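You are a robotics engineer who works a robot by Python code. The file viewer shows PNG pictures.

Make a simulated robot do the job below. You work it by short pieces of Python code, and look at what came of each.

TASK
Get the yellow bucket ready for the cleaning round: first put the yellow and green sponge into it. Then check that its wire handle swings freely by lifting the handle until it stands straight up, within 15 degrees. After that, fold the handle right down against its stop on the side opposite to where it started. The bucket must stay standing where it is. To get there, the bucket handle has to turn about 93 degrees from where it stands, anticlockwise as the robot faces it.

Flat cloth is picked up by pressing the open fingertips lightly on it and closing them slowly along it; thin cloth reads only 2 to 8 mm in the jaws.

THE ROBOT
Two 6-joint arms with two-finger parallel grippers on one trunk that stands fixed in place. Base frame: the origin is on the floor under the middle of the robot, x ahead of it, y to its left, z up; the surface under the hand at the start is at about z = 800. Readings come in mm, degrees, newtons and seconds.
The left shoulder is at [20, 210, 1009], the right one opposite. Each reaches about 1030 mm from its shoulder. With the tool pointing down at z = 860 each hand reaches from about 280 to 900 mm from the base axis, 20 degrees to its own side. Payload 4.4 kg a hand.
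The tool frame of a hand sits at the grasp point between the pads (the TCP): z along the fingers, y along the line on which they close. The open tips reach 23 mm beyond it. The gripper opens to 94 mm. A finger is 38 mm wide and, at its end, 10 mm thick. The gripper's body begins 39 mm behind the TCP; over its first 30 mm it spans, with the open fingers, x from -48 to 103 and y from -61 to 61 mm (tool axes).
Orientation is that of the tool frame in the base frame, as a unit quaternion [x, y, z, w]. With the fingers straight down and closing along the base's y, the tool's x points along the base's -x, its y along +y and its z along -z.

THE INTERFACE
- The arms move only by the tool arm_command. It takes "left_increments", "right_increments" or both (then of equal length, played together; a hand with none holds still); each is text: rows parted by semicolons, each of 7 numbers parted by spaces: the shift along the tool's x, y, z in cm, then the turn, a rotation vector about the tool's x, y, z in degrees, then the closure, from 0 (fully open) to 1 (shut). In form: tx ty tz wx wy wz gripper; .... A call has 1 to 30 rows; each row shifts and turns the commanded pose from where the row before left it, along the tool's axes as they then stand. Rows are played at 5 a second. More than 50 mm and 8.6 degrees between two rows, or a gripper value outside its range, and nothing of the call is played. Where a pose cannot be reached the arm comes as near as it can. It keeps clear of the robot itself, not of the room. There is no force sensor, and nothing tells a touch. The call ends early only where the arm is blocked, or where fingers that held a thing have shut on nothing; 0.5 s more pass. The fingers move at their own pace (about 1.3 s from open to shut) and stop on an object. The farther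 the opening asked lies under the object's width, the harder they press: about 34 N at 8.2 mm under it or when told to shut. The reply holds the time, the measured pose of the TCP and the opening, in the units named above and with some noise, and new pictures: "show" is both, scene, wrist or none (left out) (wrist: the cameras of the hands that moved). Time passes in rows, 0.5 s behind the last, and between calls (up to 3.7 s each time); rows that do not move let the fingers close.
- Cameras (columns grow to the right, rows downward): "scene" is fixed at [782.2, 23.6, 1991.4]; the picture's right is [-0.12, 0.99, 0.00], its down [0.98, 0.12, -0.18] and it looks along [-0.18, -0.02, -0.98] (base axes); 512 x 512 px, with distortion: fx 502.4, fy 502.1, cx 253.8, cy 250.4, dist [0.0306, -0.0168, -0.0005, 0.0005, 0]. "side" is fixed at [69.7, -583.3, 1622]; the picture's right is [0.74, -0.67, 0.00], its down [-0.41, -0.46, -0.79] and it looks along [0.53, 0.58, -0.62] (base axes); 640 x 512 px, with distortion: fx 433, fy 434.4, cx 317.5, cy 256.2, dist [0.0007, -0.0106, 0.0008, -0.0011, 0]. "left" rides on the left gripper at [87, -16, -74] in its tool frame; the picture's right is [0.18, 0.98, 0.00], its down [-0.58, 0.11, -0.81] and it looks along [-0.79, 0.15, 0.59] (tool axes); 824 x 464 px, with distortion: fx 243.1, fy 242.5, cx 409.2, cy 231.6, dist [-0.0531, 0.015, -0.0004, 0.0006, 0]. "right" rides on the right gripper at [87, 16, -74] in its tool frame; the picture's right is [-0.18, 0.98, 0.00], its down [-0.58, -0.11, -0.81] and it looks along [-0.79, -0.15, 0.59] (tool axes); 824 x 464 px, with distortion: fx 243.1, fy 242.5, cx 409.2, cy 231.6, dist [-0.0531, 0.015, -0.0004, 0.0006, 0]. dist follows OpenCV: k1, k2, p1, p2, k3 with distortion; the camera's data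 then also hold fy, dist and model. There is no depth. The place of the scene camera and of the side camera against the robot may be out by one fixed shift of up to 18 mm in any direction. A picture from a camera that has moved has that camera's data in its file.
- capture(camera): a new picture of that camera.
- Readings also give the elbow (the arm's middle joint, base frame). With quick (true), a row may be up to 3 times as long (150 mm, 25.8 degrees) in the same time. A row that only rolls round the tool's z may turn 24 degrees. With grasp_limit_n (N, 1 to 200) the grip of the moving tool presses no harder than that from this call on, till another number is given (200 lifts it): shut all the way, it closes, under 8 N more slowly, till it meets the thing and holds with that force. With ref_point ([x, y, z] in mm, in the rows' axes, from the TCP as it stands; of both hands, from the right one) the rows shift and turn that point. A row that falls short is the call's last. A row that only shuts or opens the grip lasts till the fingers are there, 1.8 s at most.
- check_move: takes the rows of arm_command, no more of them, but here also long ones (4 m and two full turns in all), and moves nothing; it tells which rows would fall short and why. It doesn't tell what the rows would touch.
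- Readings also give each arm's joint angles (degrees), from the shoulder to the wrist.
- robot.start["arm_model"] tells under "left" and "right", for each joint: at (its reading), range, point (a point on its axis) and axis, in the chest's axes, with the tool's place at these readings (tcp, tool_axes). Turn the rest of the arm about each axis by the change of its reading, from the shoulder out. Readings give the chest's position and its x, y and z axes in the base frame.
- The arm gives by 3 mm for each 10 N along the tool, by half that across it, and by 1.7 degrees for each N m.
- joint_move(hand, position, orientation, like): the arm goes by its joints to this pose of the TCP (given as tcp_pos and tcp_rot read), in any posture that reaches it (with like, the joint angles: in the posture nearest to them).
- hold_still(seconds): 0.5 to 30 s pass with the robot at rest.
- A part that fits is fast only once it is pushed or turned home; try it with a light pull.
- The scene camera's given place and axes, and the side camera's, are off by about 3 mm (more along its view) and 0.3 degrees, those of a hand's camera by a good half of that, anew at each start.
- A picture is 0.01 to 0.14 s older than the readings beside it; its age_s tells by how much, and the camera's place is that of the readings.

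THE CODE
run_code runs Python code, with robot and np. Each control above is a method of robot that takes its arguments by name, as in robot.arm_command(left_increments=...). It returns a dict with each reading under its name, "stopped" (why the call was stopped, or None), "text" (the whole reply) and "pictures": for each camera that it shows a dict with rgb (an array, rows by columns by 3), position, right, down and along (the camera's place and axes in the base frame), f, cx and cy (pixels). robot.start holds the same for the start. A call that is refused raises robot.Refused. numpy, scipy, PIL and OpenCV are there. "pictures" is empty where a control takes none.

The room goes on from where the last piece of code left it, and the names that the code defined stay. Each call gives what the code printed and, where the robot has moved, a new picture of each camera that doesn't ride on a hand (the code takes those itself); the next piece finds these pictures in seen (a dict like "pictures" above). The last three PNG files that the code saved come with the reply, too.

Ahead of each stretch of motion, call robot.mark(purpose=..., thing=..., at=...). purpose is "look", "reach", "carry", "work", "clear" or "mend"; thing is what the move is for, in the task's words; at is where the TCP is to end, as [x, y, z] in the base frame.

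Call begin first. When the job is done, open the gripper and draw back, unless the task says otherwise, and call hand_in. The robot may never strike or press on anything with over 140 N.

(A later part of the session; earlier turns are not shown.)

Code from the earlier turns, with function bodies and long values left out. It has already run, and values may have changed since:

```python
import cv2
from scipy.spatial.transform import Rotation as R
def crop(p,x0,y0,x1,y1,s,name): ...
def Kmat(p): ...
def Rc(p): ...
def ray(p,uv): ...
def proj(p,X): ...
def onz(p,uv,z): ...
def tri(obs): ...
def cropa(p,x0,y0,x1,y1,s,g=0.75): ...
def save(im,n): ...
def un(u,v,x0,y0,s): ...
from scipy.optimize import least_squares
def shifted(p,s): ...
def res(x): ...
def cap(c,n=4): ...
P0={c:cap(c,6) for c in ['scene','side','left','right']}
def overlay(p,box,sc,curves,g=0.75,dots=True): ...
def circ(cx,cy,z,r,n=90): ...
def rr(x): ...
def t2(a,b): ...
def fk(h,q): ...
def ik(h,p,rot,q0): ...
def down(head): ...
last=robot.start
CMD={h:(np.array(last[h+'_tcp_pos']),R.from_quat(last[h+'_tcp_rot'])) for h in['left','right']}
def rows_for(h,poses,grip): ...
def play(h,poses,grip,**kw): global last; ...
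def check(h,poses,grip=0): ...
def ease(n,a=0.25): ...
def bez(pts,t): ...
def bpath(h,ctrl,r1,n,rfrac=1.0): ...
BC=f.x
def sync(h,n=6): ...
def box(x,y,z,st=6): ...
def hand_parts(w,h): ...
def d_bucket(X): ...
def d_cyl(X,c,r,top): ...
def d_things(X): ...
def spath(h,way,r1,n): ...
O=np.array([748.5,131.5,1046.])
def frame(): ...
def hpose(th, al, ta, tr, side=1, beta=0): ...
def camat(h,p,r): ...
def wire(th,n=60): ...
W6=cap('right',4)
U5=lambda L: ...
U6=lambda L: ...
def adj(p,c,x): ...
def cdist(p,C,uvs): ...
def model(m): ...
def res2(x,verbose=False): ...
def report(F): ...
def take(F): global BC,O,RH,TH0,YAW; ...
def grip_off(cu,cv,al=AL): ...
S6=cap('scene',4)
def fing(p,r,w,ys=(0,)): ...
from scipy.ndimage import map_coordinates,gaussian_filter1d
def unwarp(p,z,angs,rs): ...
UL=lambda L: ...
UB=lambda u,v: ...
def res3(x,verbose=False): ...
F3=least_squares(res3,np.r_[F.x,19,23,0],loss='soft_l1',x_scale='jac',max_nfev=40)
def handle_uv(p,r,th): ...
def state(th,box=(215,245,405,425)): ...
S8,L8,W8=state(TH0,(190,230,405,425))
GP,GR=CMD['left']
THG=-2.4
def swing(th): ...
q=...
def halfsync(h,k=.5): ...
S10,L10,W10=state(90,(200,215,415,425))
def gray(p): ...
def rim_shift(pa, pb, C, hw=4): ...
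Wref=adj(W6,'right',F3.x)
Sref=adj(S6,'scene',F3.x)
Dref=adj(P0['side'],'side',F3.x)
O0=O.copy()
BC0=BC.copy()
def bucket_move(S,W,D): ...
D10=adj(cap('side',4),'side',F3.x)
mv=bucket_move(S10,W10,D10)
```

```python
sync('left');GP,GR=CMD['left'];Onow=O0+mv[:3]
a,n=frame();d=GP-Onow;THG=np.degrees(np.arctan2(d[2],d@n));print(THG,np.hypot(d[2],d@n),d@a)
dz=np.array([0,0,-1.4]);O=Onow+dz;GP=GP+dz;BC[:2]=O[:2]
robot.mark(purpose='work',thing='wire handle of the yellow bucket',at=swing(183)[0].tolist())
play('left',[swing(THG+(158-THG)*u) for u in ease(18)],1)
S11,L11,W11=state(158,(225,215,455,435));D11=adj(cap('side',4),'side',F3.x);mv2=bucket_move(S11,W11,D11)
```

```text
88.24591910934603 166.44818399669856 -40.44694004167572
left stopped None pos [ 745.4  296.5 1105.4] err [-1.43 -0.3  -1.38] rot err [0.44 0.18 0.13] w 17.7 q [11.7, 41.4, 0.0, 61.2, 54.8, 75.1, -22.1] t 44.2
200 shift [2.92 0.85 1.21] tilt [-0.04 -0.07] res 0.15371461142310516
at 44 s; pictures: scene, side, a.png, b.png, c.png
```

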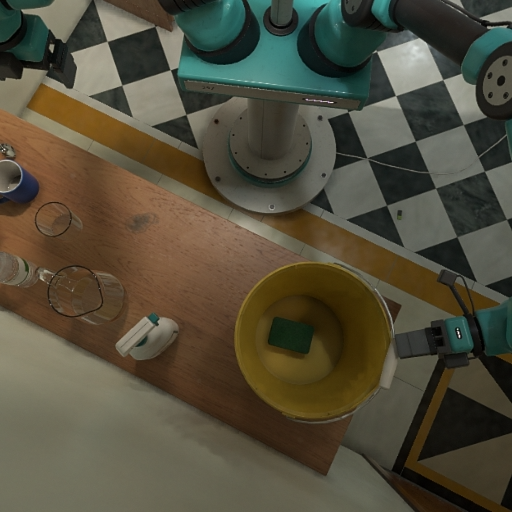

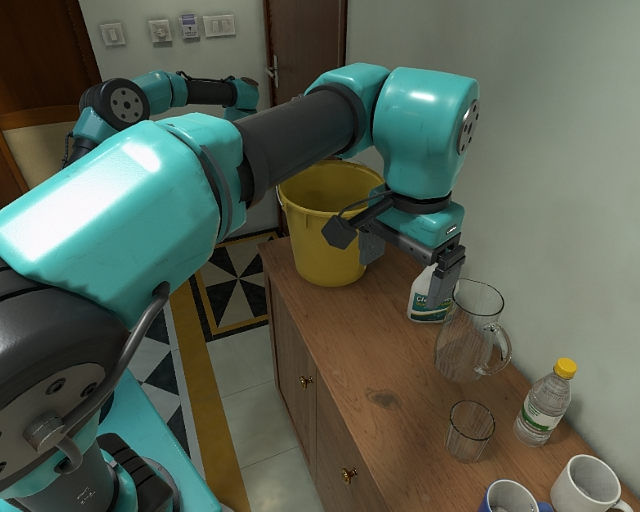

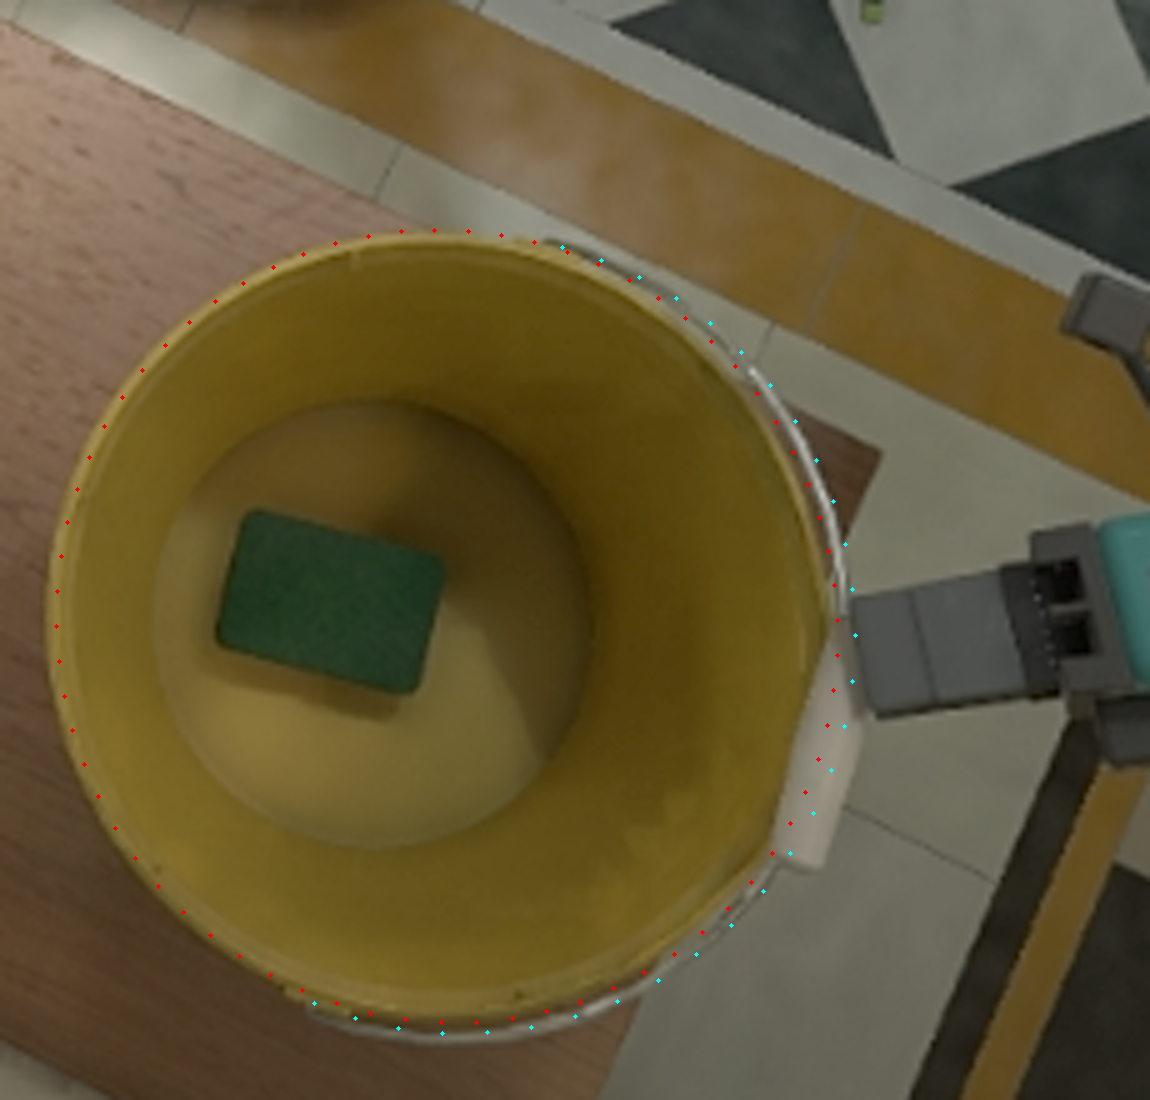

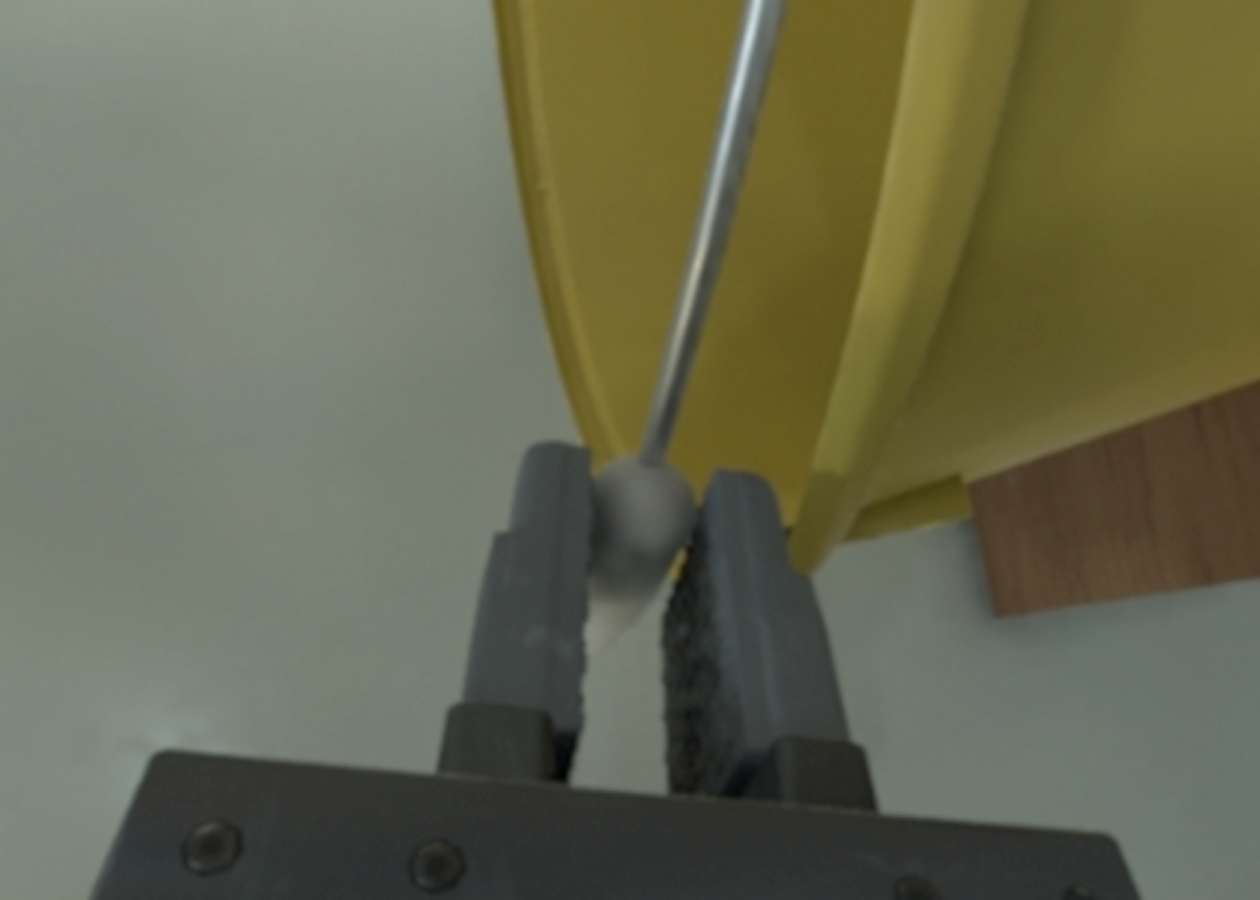

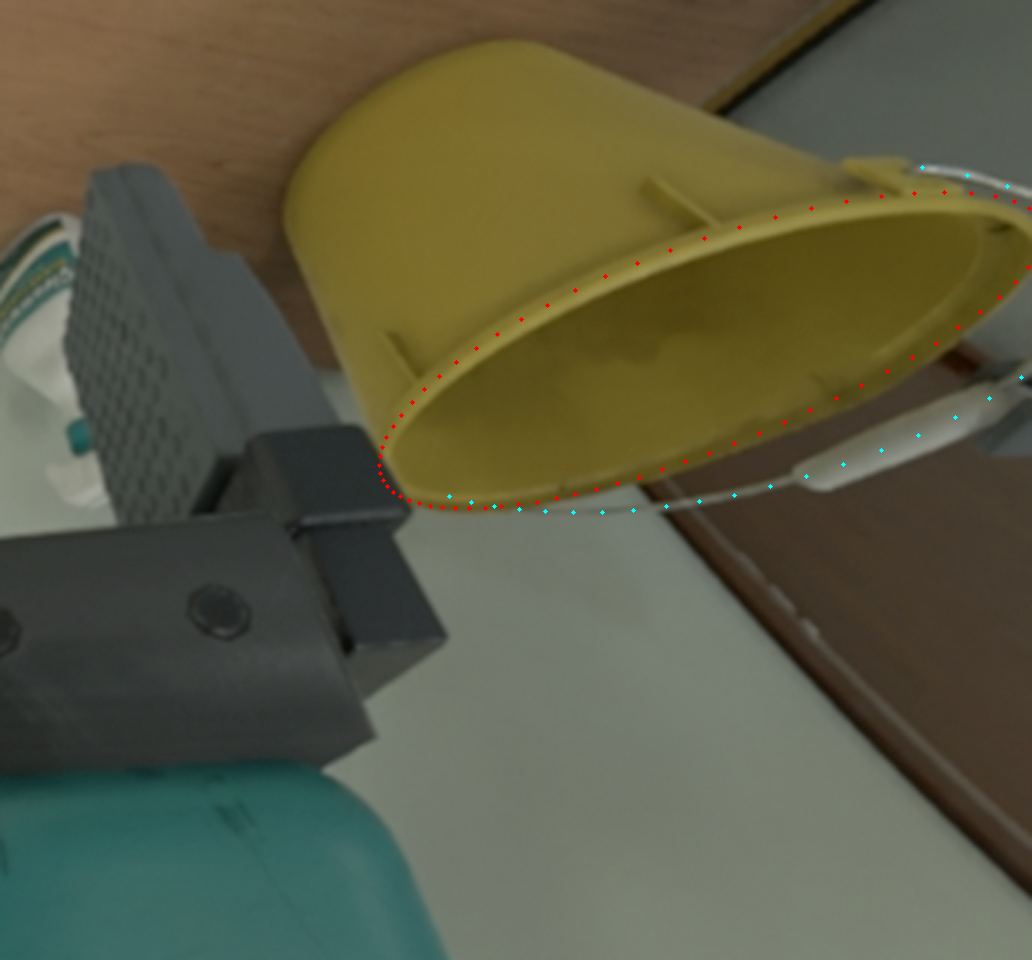

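```python
sh_,_=cv2.phaseCorrelate(gray(W6)[0:85,0:824,1].astype(float),gray(W11)[0:85,0:824,1].astype(float));print('right cam drift px',sh_,W11['raw_position']-W6['raw_position'])
e1=onz(S11,un(548,241,225,215,5),1045);e2=onz(S11,un(312,1007,225,215,5),1045);yw=np.degrees(np.arctan2(*(e2-e1)[[1,0]]));print('yaw',yw,(e1+e2)/2)
YAW=float(np.clip(yw,-12.4,-10.8));O=O0+[mv2[0],mv2[1],0];BC[:2]=O[:2]
sync('left');GP,GR=CMD['left'];a,n=frame();d=GP-O;THG=np.degrees(np.arctan2(d[2],d@n));print(THG,handle_uv(GP,GR,THG))
robot.mark(purpose='work',thing='wire handle of the yellow bucket',at=swing(183.3)[0].tolist())
play('left',[swing(THG+(175-THG)*u) for u in ease(6)],1)
S12,L12,W12=state(175,(225,215,455,435));D12=adj(cap('side',4),'side',F3.x);mv3=bucket_move(S12,W12,D12)
if np.linalg.norm(mv3[3:5])<0.8 and np.linalg.norm(mv3[:3]-mv2[:3])<4 and last['left_width']>15:
    play('left',[swing(175+8.3*u) for u in ease(5)],1)
    S13,L13,W13=state(183,(225,215,455,435));D13=adj(cap('side',4),'side',F3.x);mv4=bucket_move(S13,W13,D13)
d=np.array(last['left_tcp_pos'])-O;print('angle',np.degrees(np.arctan2(d[2],d@n))%360)
```

```text
right cam drift px (0.3853320051684932, 0.027824363030937604) [0.1 0.4 0. ]
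yaw -11.351768672617743 [ 753.05  134.39 1045.  ]
158.84844719720098 (np.float64(-45.945604083358326), np.float64(139.35212056393576), np.float64(-0.3625979968753166))
left stopped None pos [ 748.2  307.  1058.8] err [ 0.69 -0.   -0.49] rot err [-0.1   0.11  0.14] w 17.4 q [16.6, 47.5, 0.0, 60.3, 68.4, 82.6, -24.2] t 46.0
192 shift [3.53 0.48 0.86] tilt [-0.06 -0.06] res 0.1552096397077909
left stopped None pos [ 748.5  308.3 1035. ] err [0.92 0.94 0.1 ] rot err [-0.02 -0.11  0.04] w 17.4 q [18.5, 50.6, 0.0, 60.5, 74.9, 86.2, -24.9] t 47.2
212 shift [3.4  0.54 0.99] tilt [-0.02 -0.06] res 0.1597171442037839
angle 183.2449490495678
at 47 s; pictures: scene, side, a.png, b.png, c.png
```

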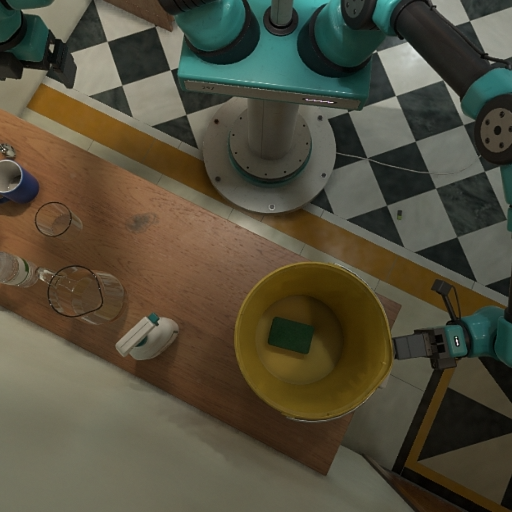

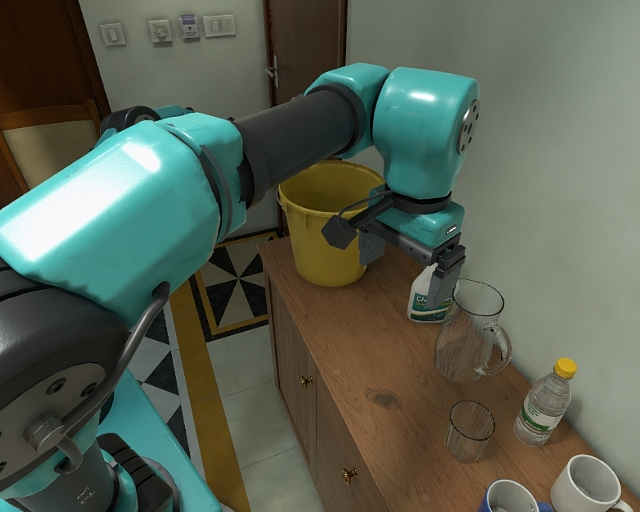

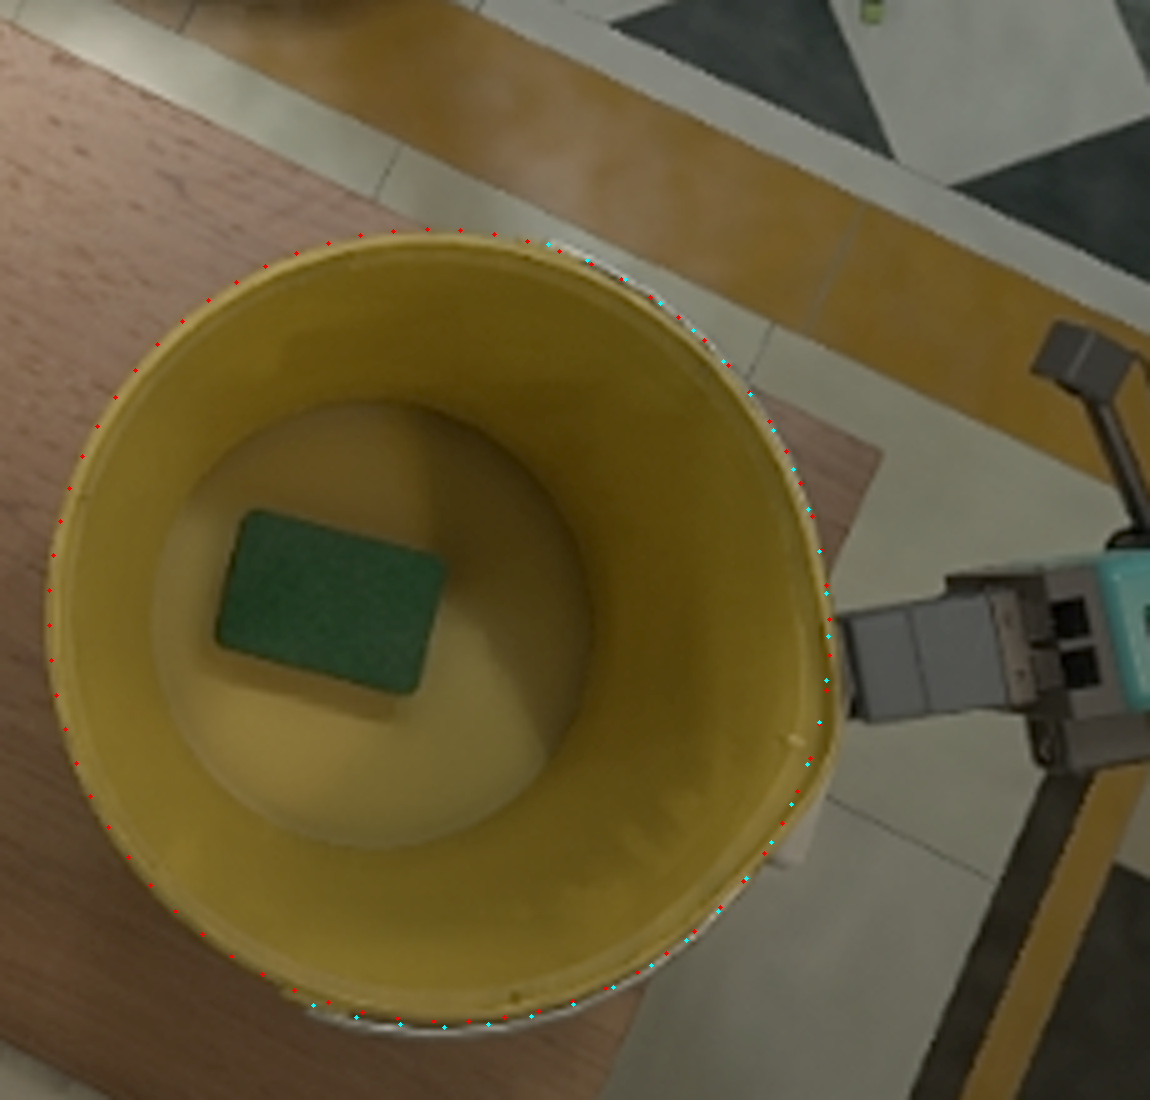

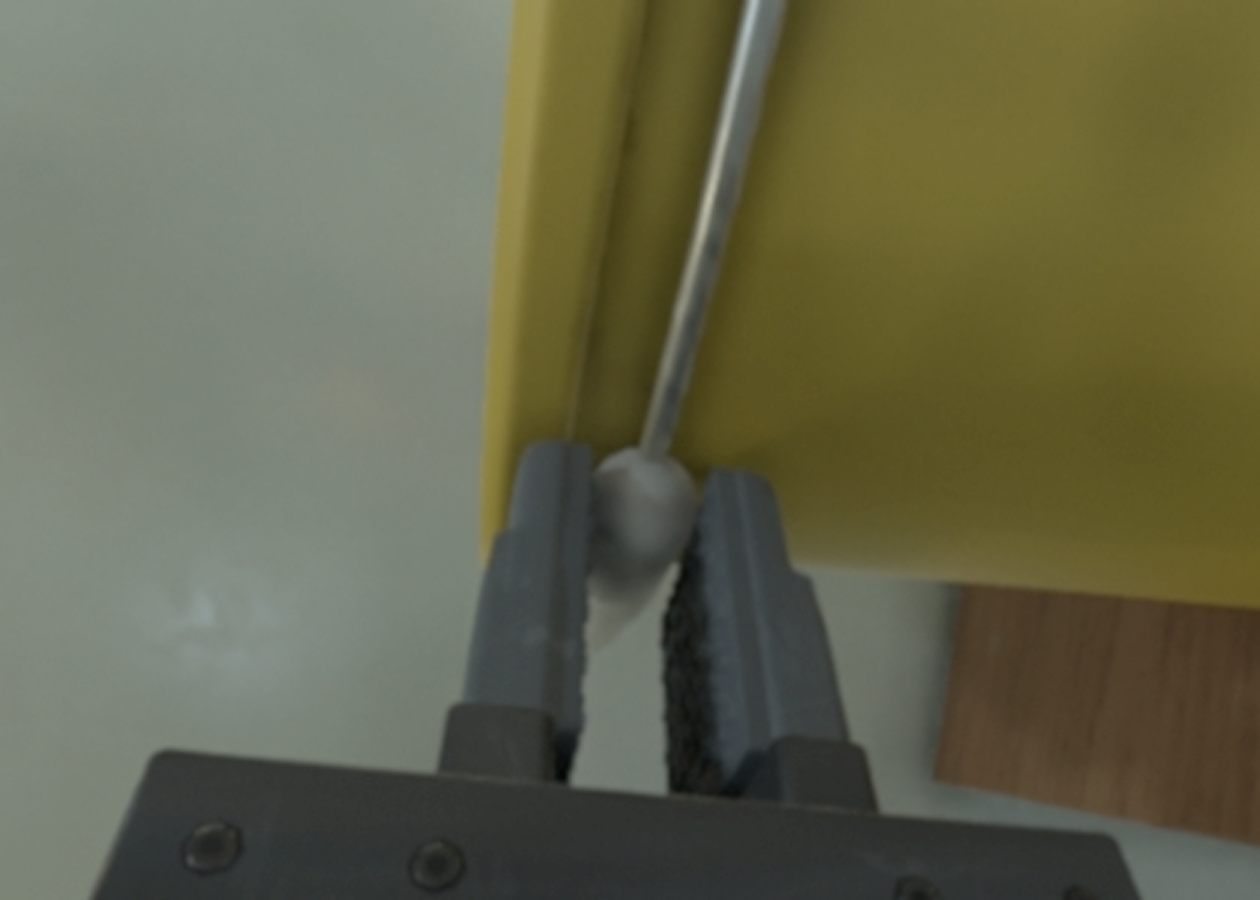

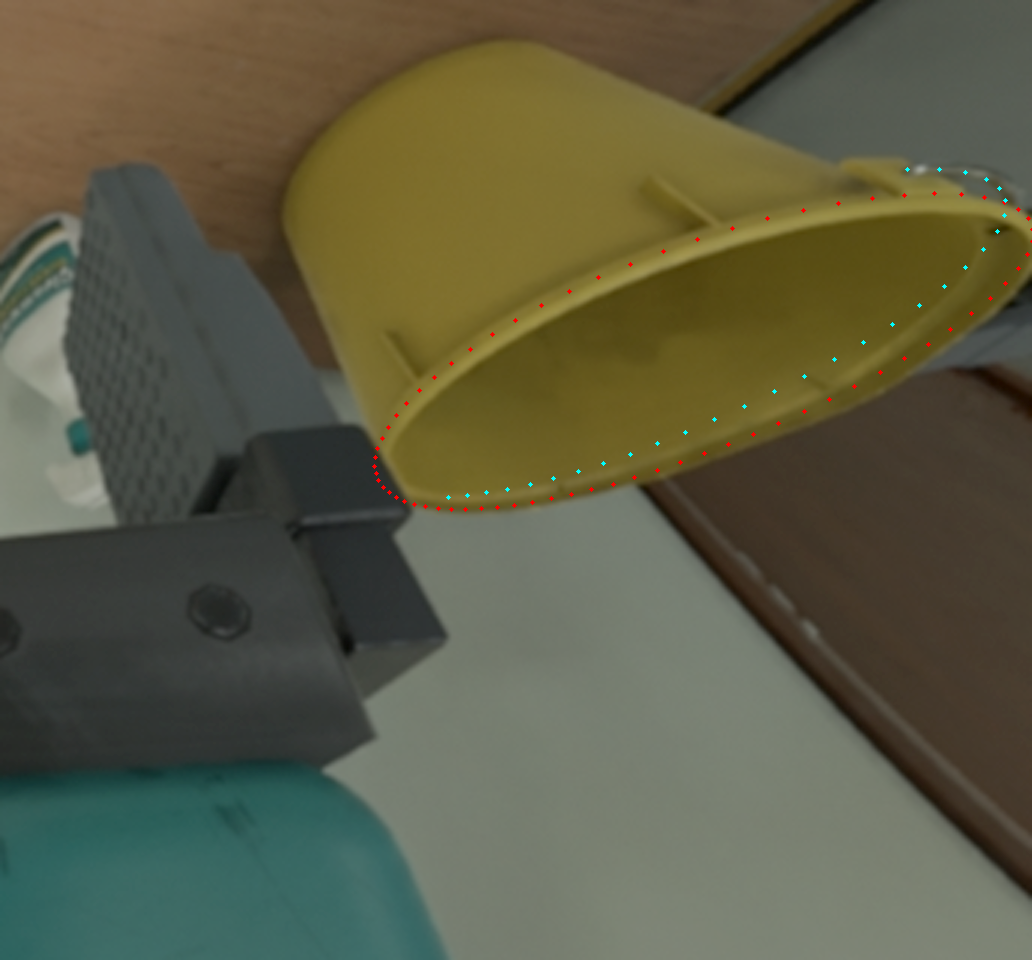

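```python
robot.mark(purpose='work',thing='wire handle of the yellow bucket',at=swing(185.3)[0].tolist())
play('left',[swing(183.3+2*u) for u in ease(3)],1)
S14,L14,W14=state(185,(225,215,455,435));D14=adj(cap('side',4),'side',F3.x);mv5=bucket_move(S14,W14,D14)
d=np.array(last['left_tcp_pos'])-O;print('angle',np.degrees(np.arctan2(d[2],d@n))%360)
```

```text
left stopped None pos [ 748.9  308.5 1034.6] err [1.41 1.58 5.56] rot err [-0.81 -0.14  0.14] w 17.4 q [18.9, 51.3, 0.0, 60.5, 77.2, 87.4, -24.8] t 48.1
214 shift [3.46 0.7  1.01] tilt [-0.08 -0.07] res 0.18277959784719666
angle 183.3743840159
at 48 s; pictures: scene, side, a.png, b.png, c.png
```

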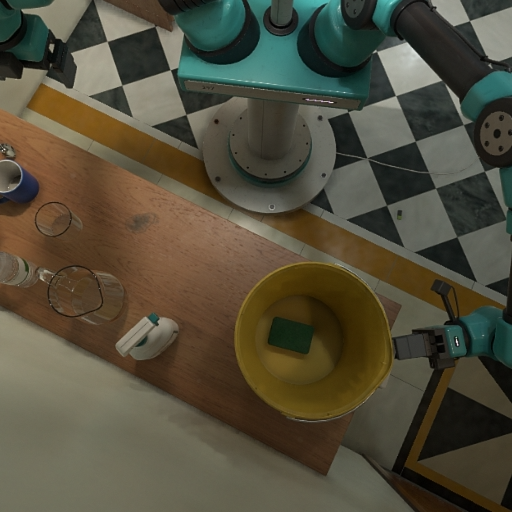

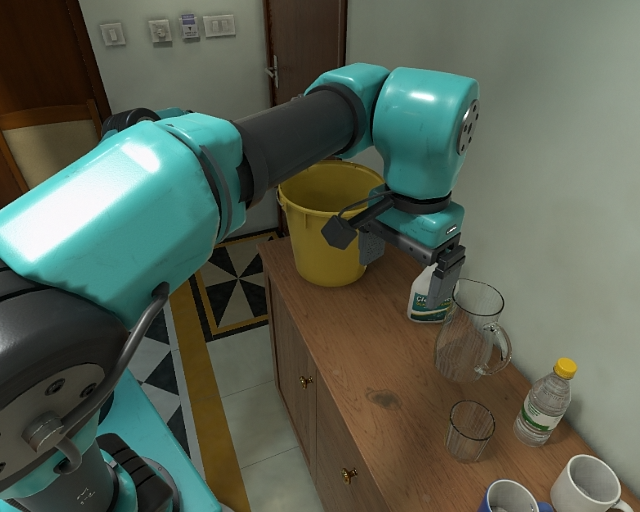

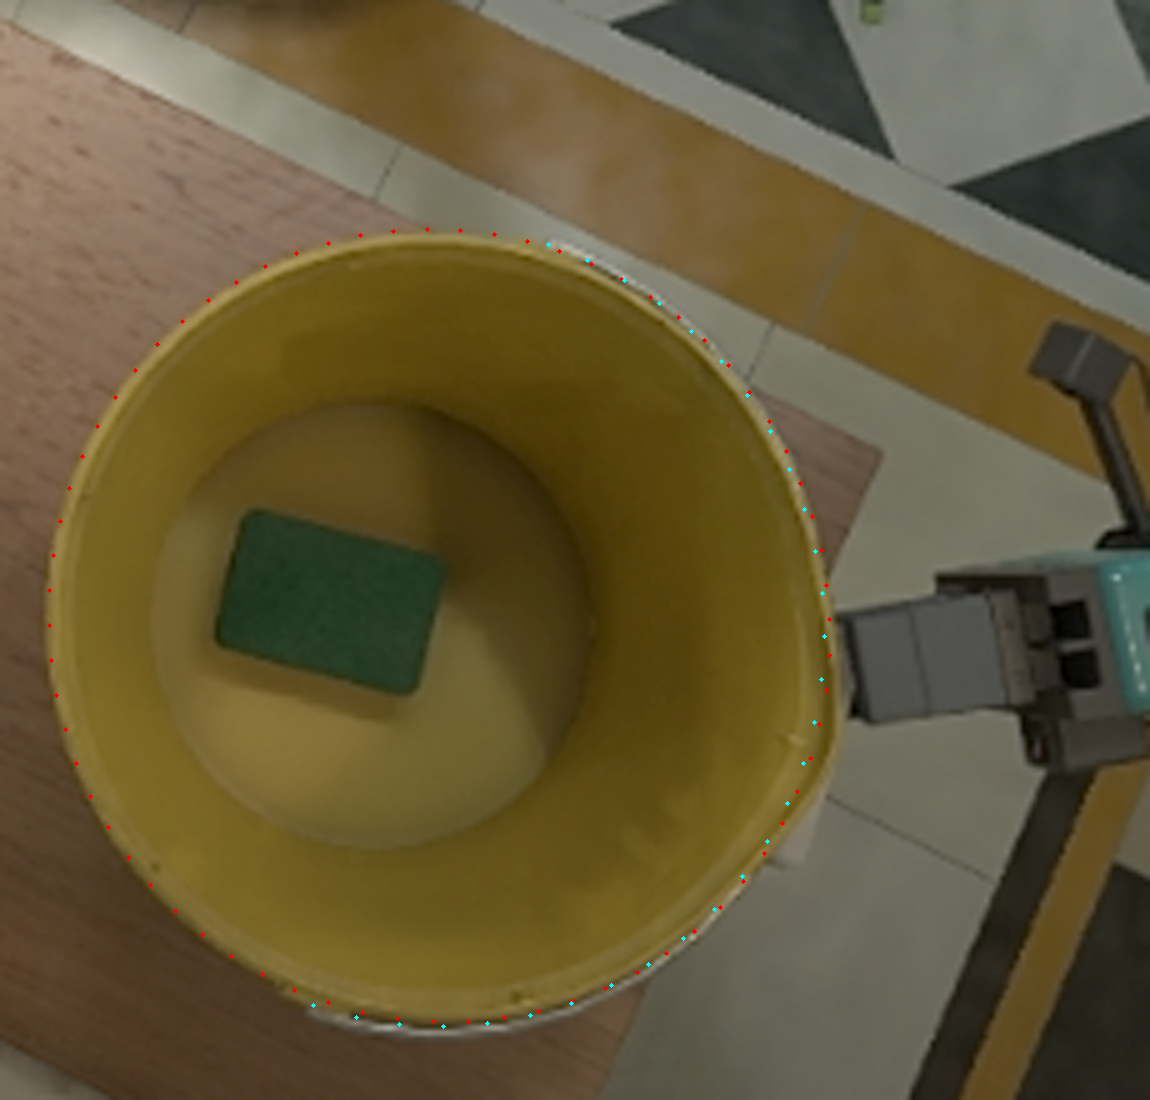

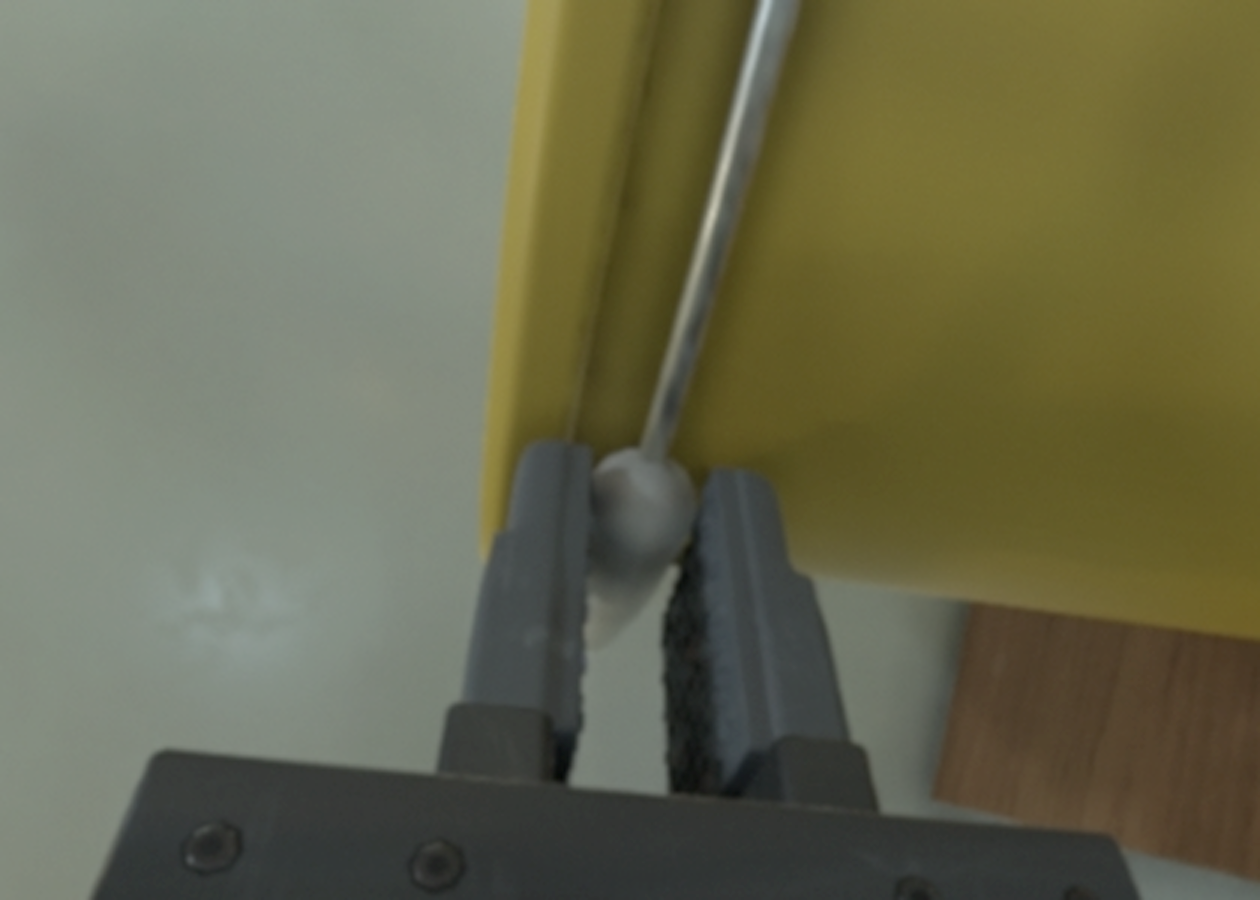

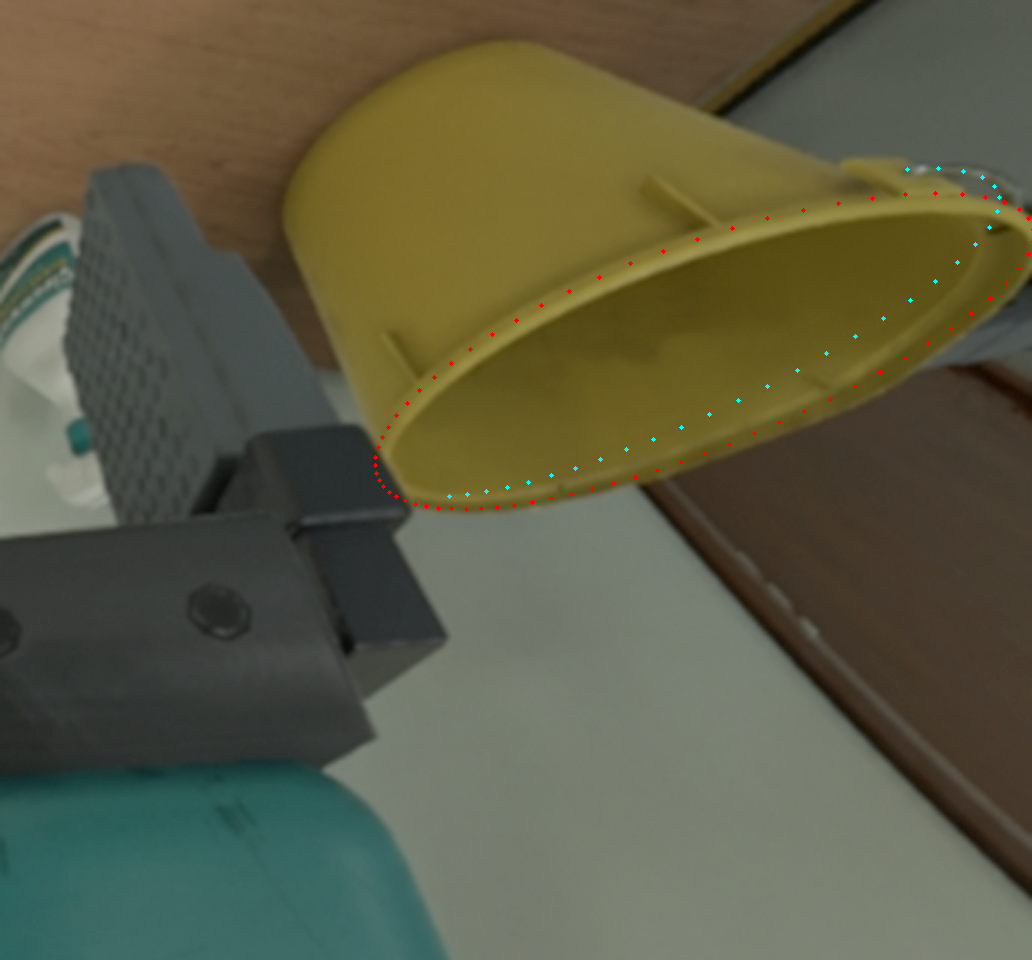

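```python
p0,r0=CMD['left'];zt=r0.apply([0,0,1]);END=p0-110*zt+[-60,0,70]
path=bpath('left',[p0-80*zt+[0,0,8],END],r0,9)
check('left',path,0.5)
robot.mark(purpose='clear',thing='wire handle of the yellow bucket',at=END.tolist())
play('left',[(p0,r0)]+path,[0.58,0.58,0.58,0.58,0.3,0,0,0,0,0])
S15=adj(cap('scene',4),'scene',F3.x);W15=adj(cap('right',3),'right',F3.x);D15=adj(cap('side',4),'side',F3.x);L15=adj(cap('left',3),'left',F3.x)
mv6=bucket_move(S15,W15,D15)
save(overlay(L15,(100,0,724,330),2.5,[(wire(183,24),(0,255,255)),(circ(*BC[:2],1061,138,48),(255,0,0))]),'a.png')
save(np.hstack([cropa(P0['scene'],0,120,420,490,2),cropa(S15,0,120,420,490,2)]),'b.png')
```

```text
every row is in reach
left stopped None pos [ 658.6  411.9 1087.7] err [ 1.36 -0.25 -0.74] rot err [0.02 0.38 0.01] w 94.3 q [27.4, 40.1, 0.0, 68.7, 73.3, 95.5, -23.7] t 50.9
212 shift [3.29 0.44 1.09] tilt [-0.02 -0.08] res 0.17025616501587493
at 51 s; pictures: scene, side, a.png, b.png
```

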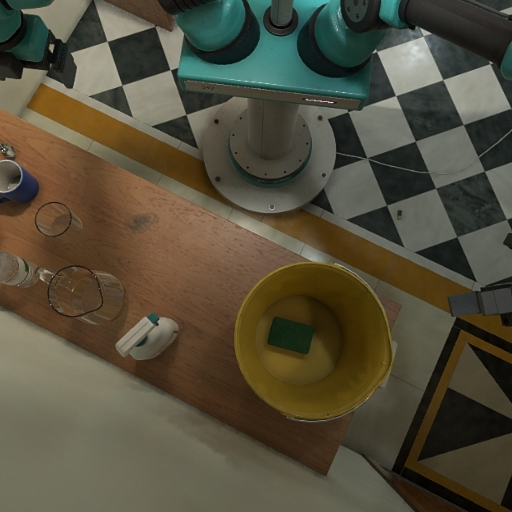

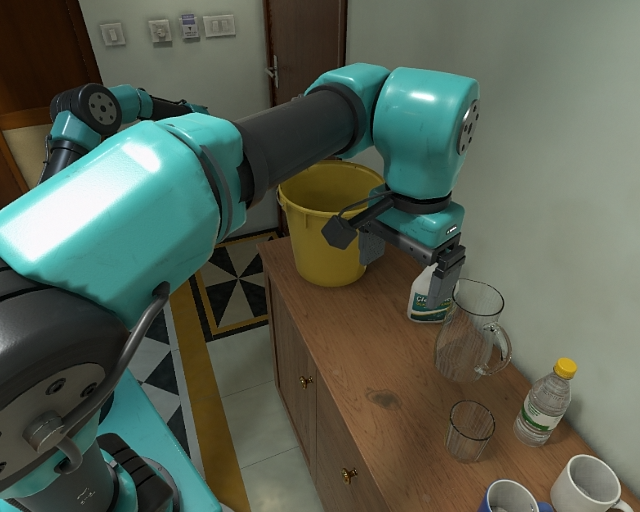

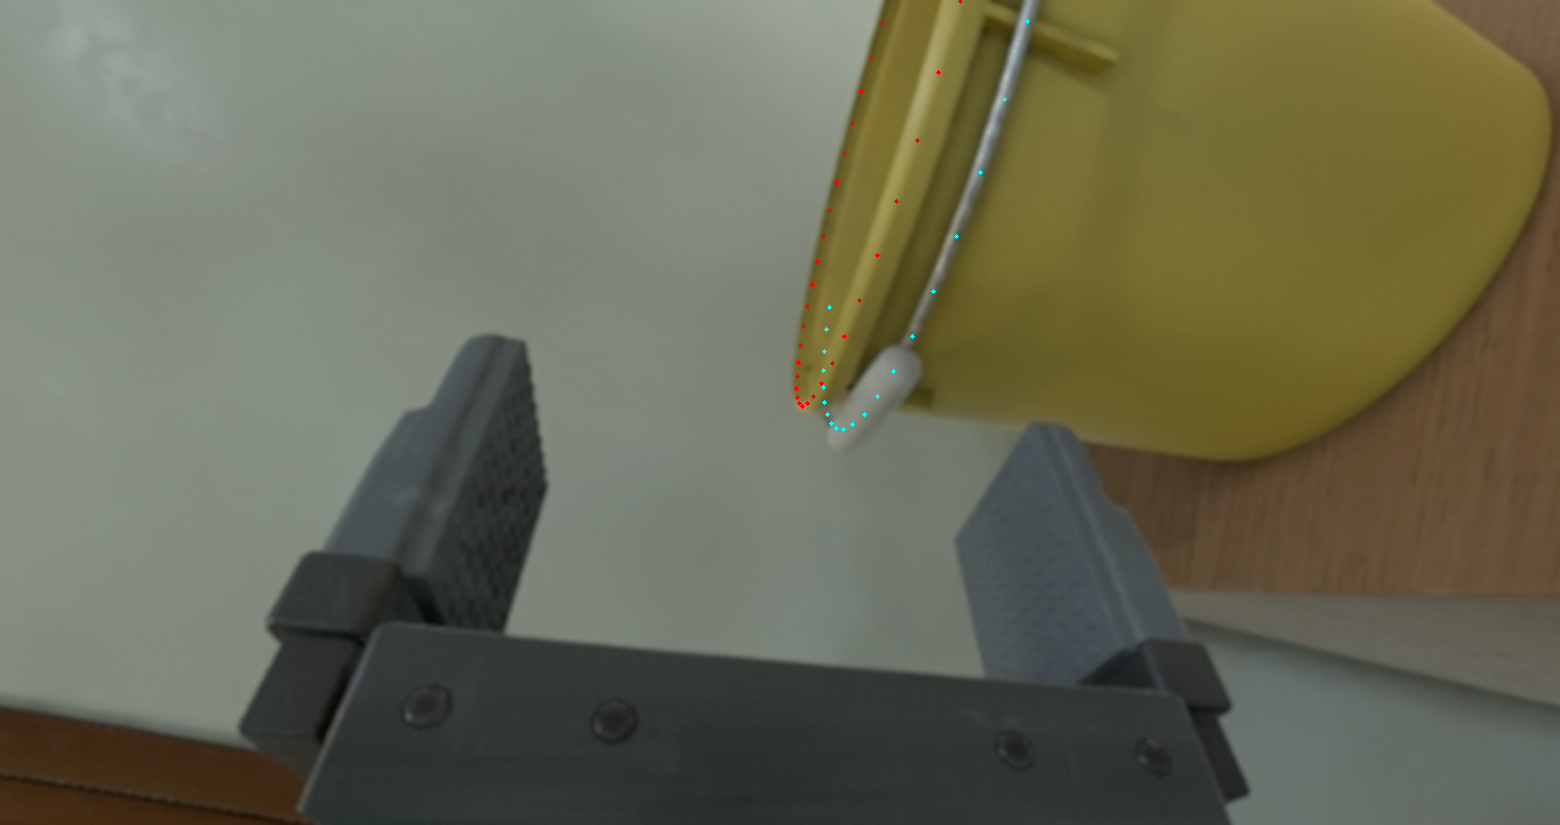

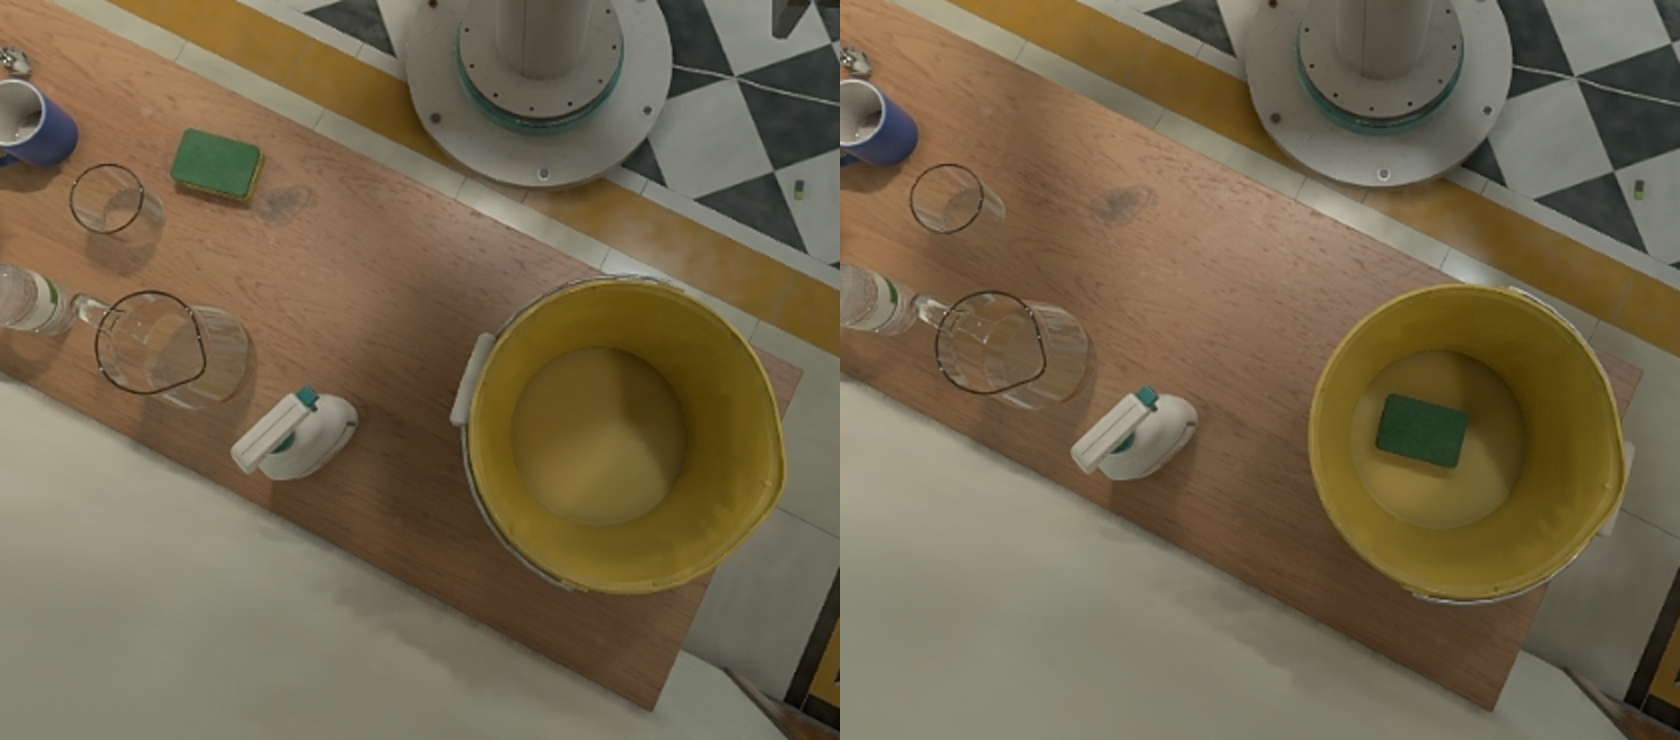

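Request:
hand_in()

```text
Handed in.
```

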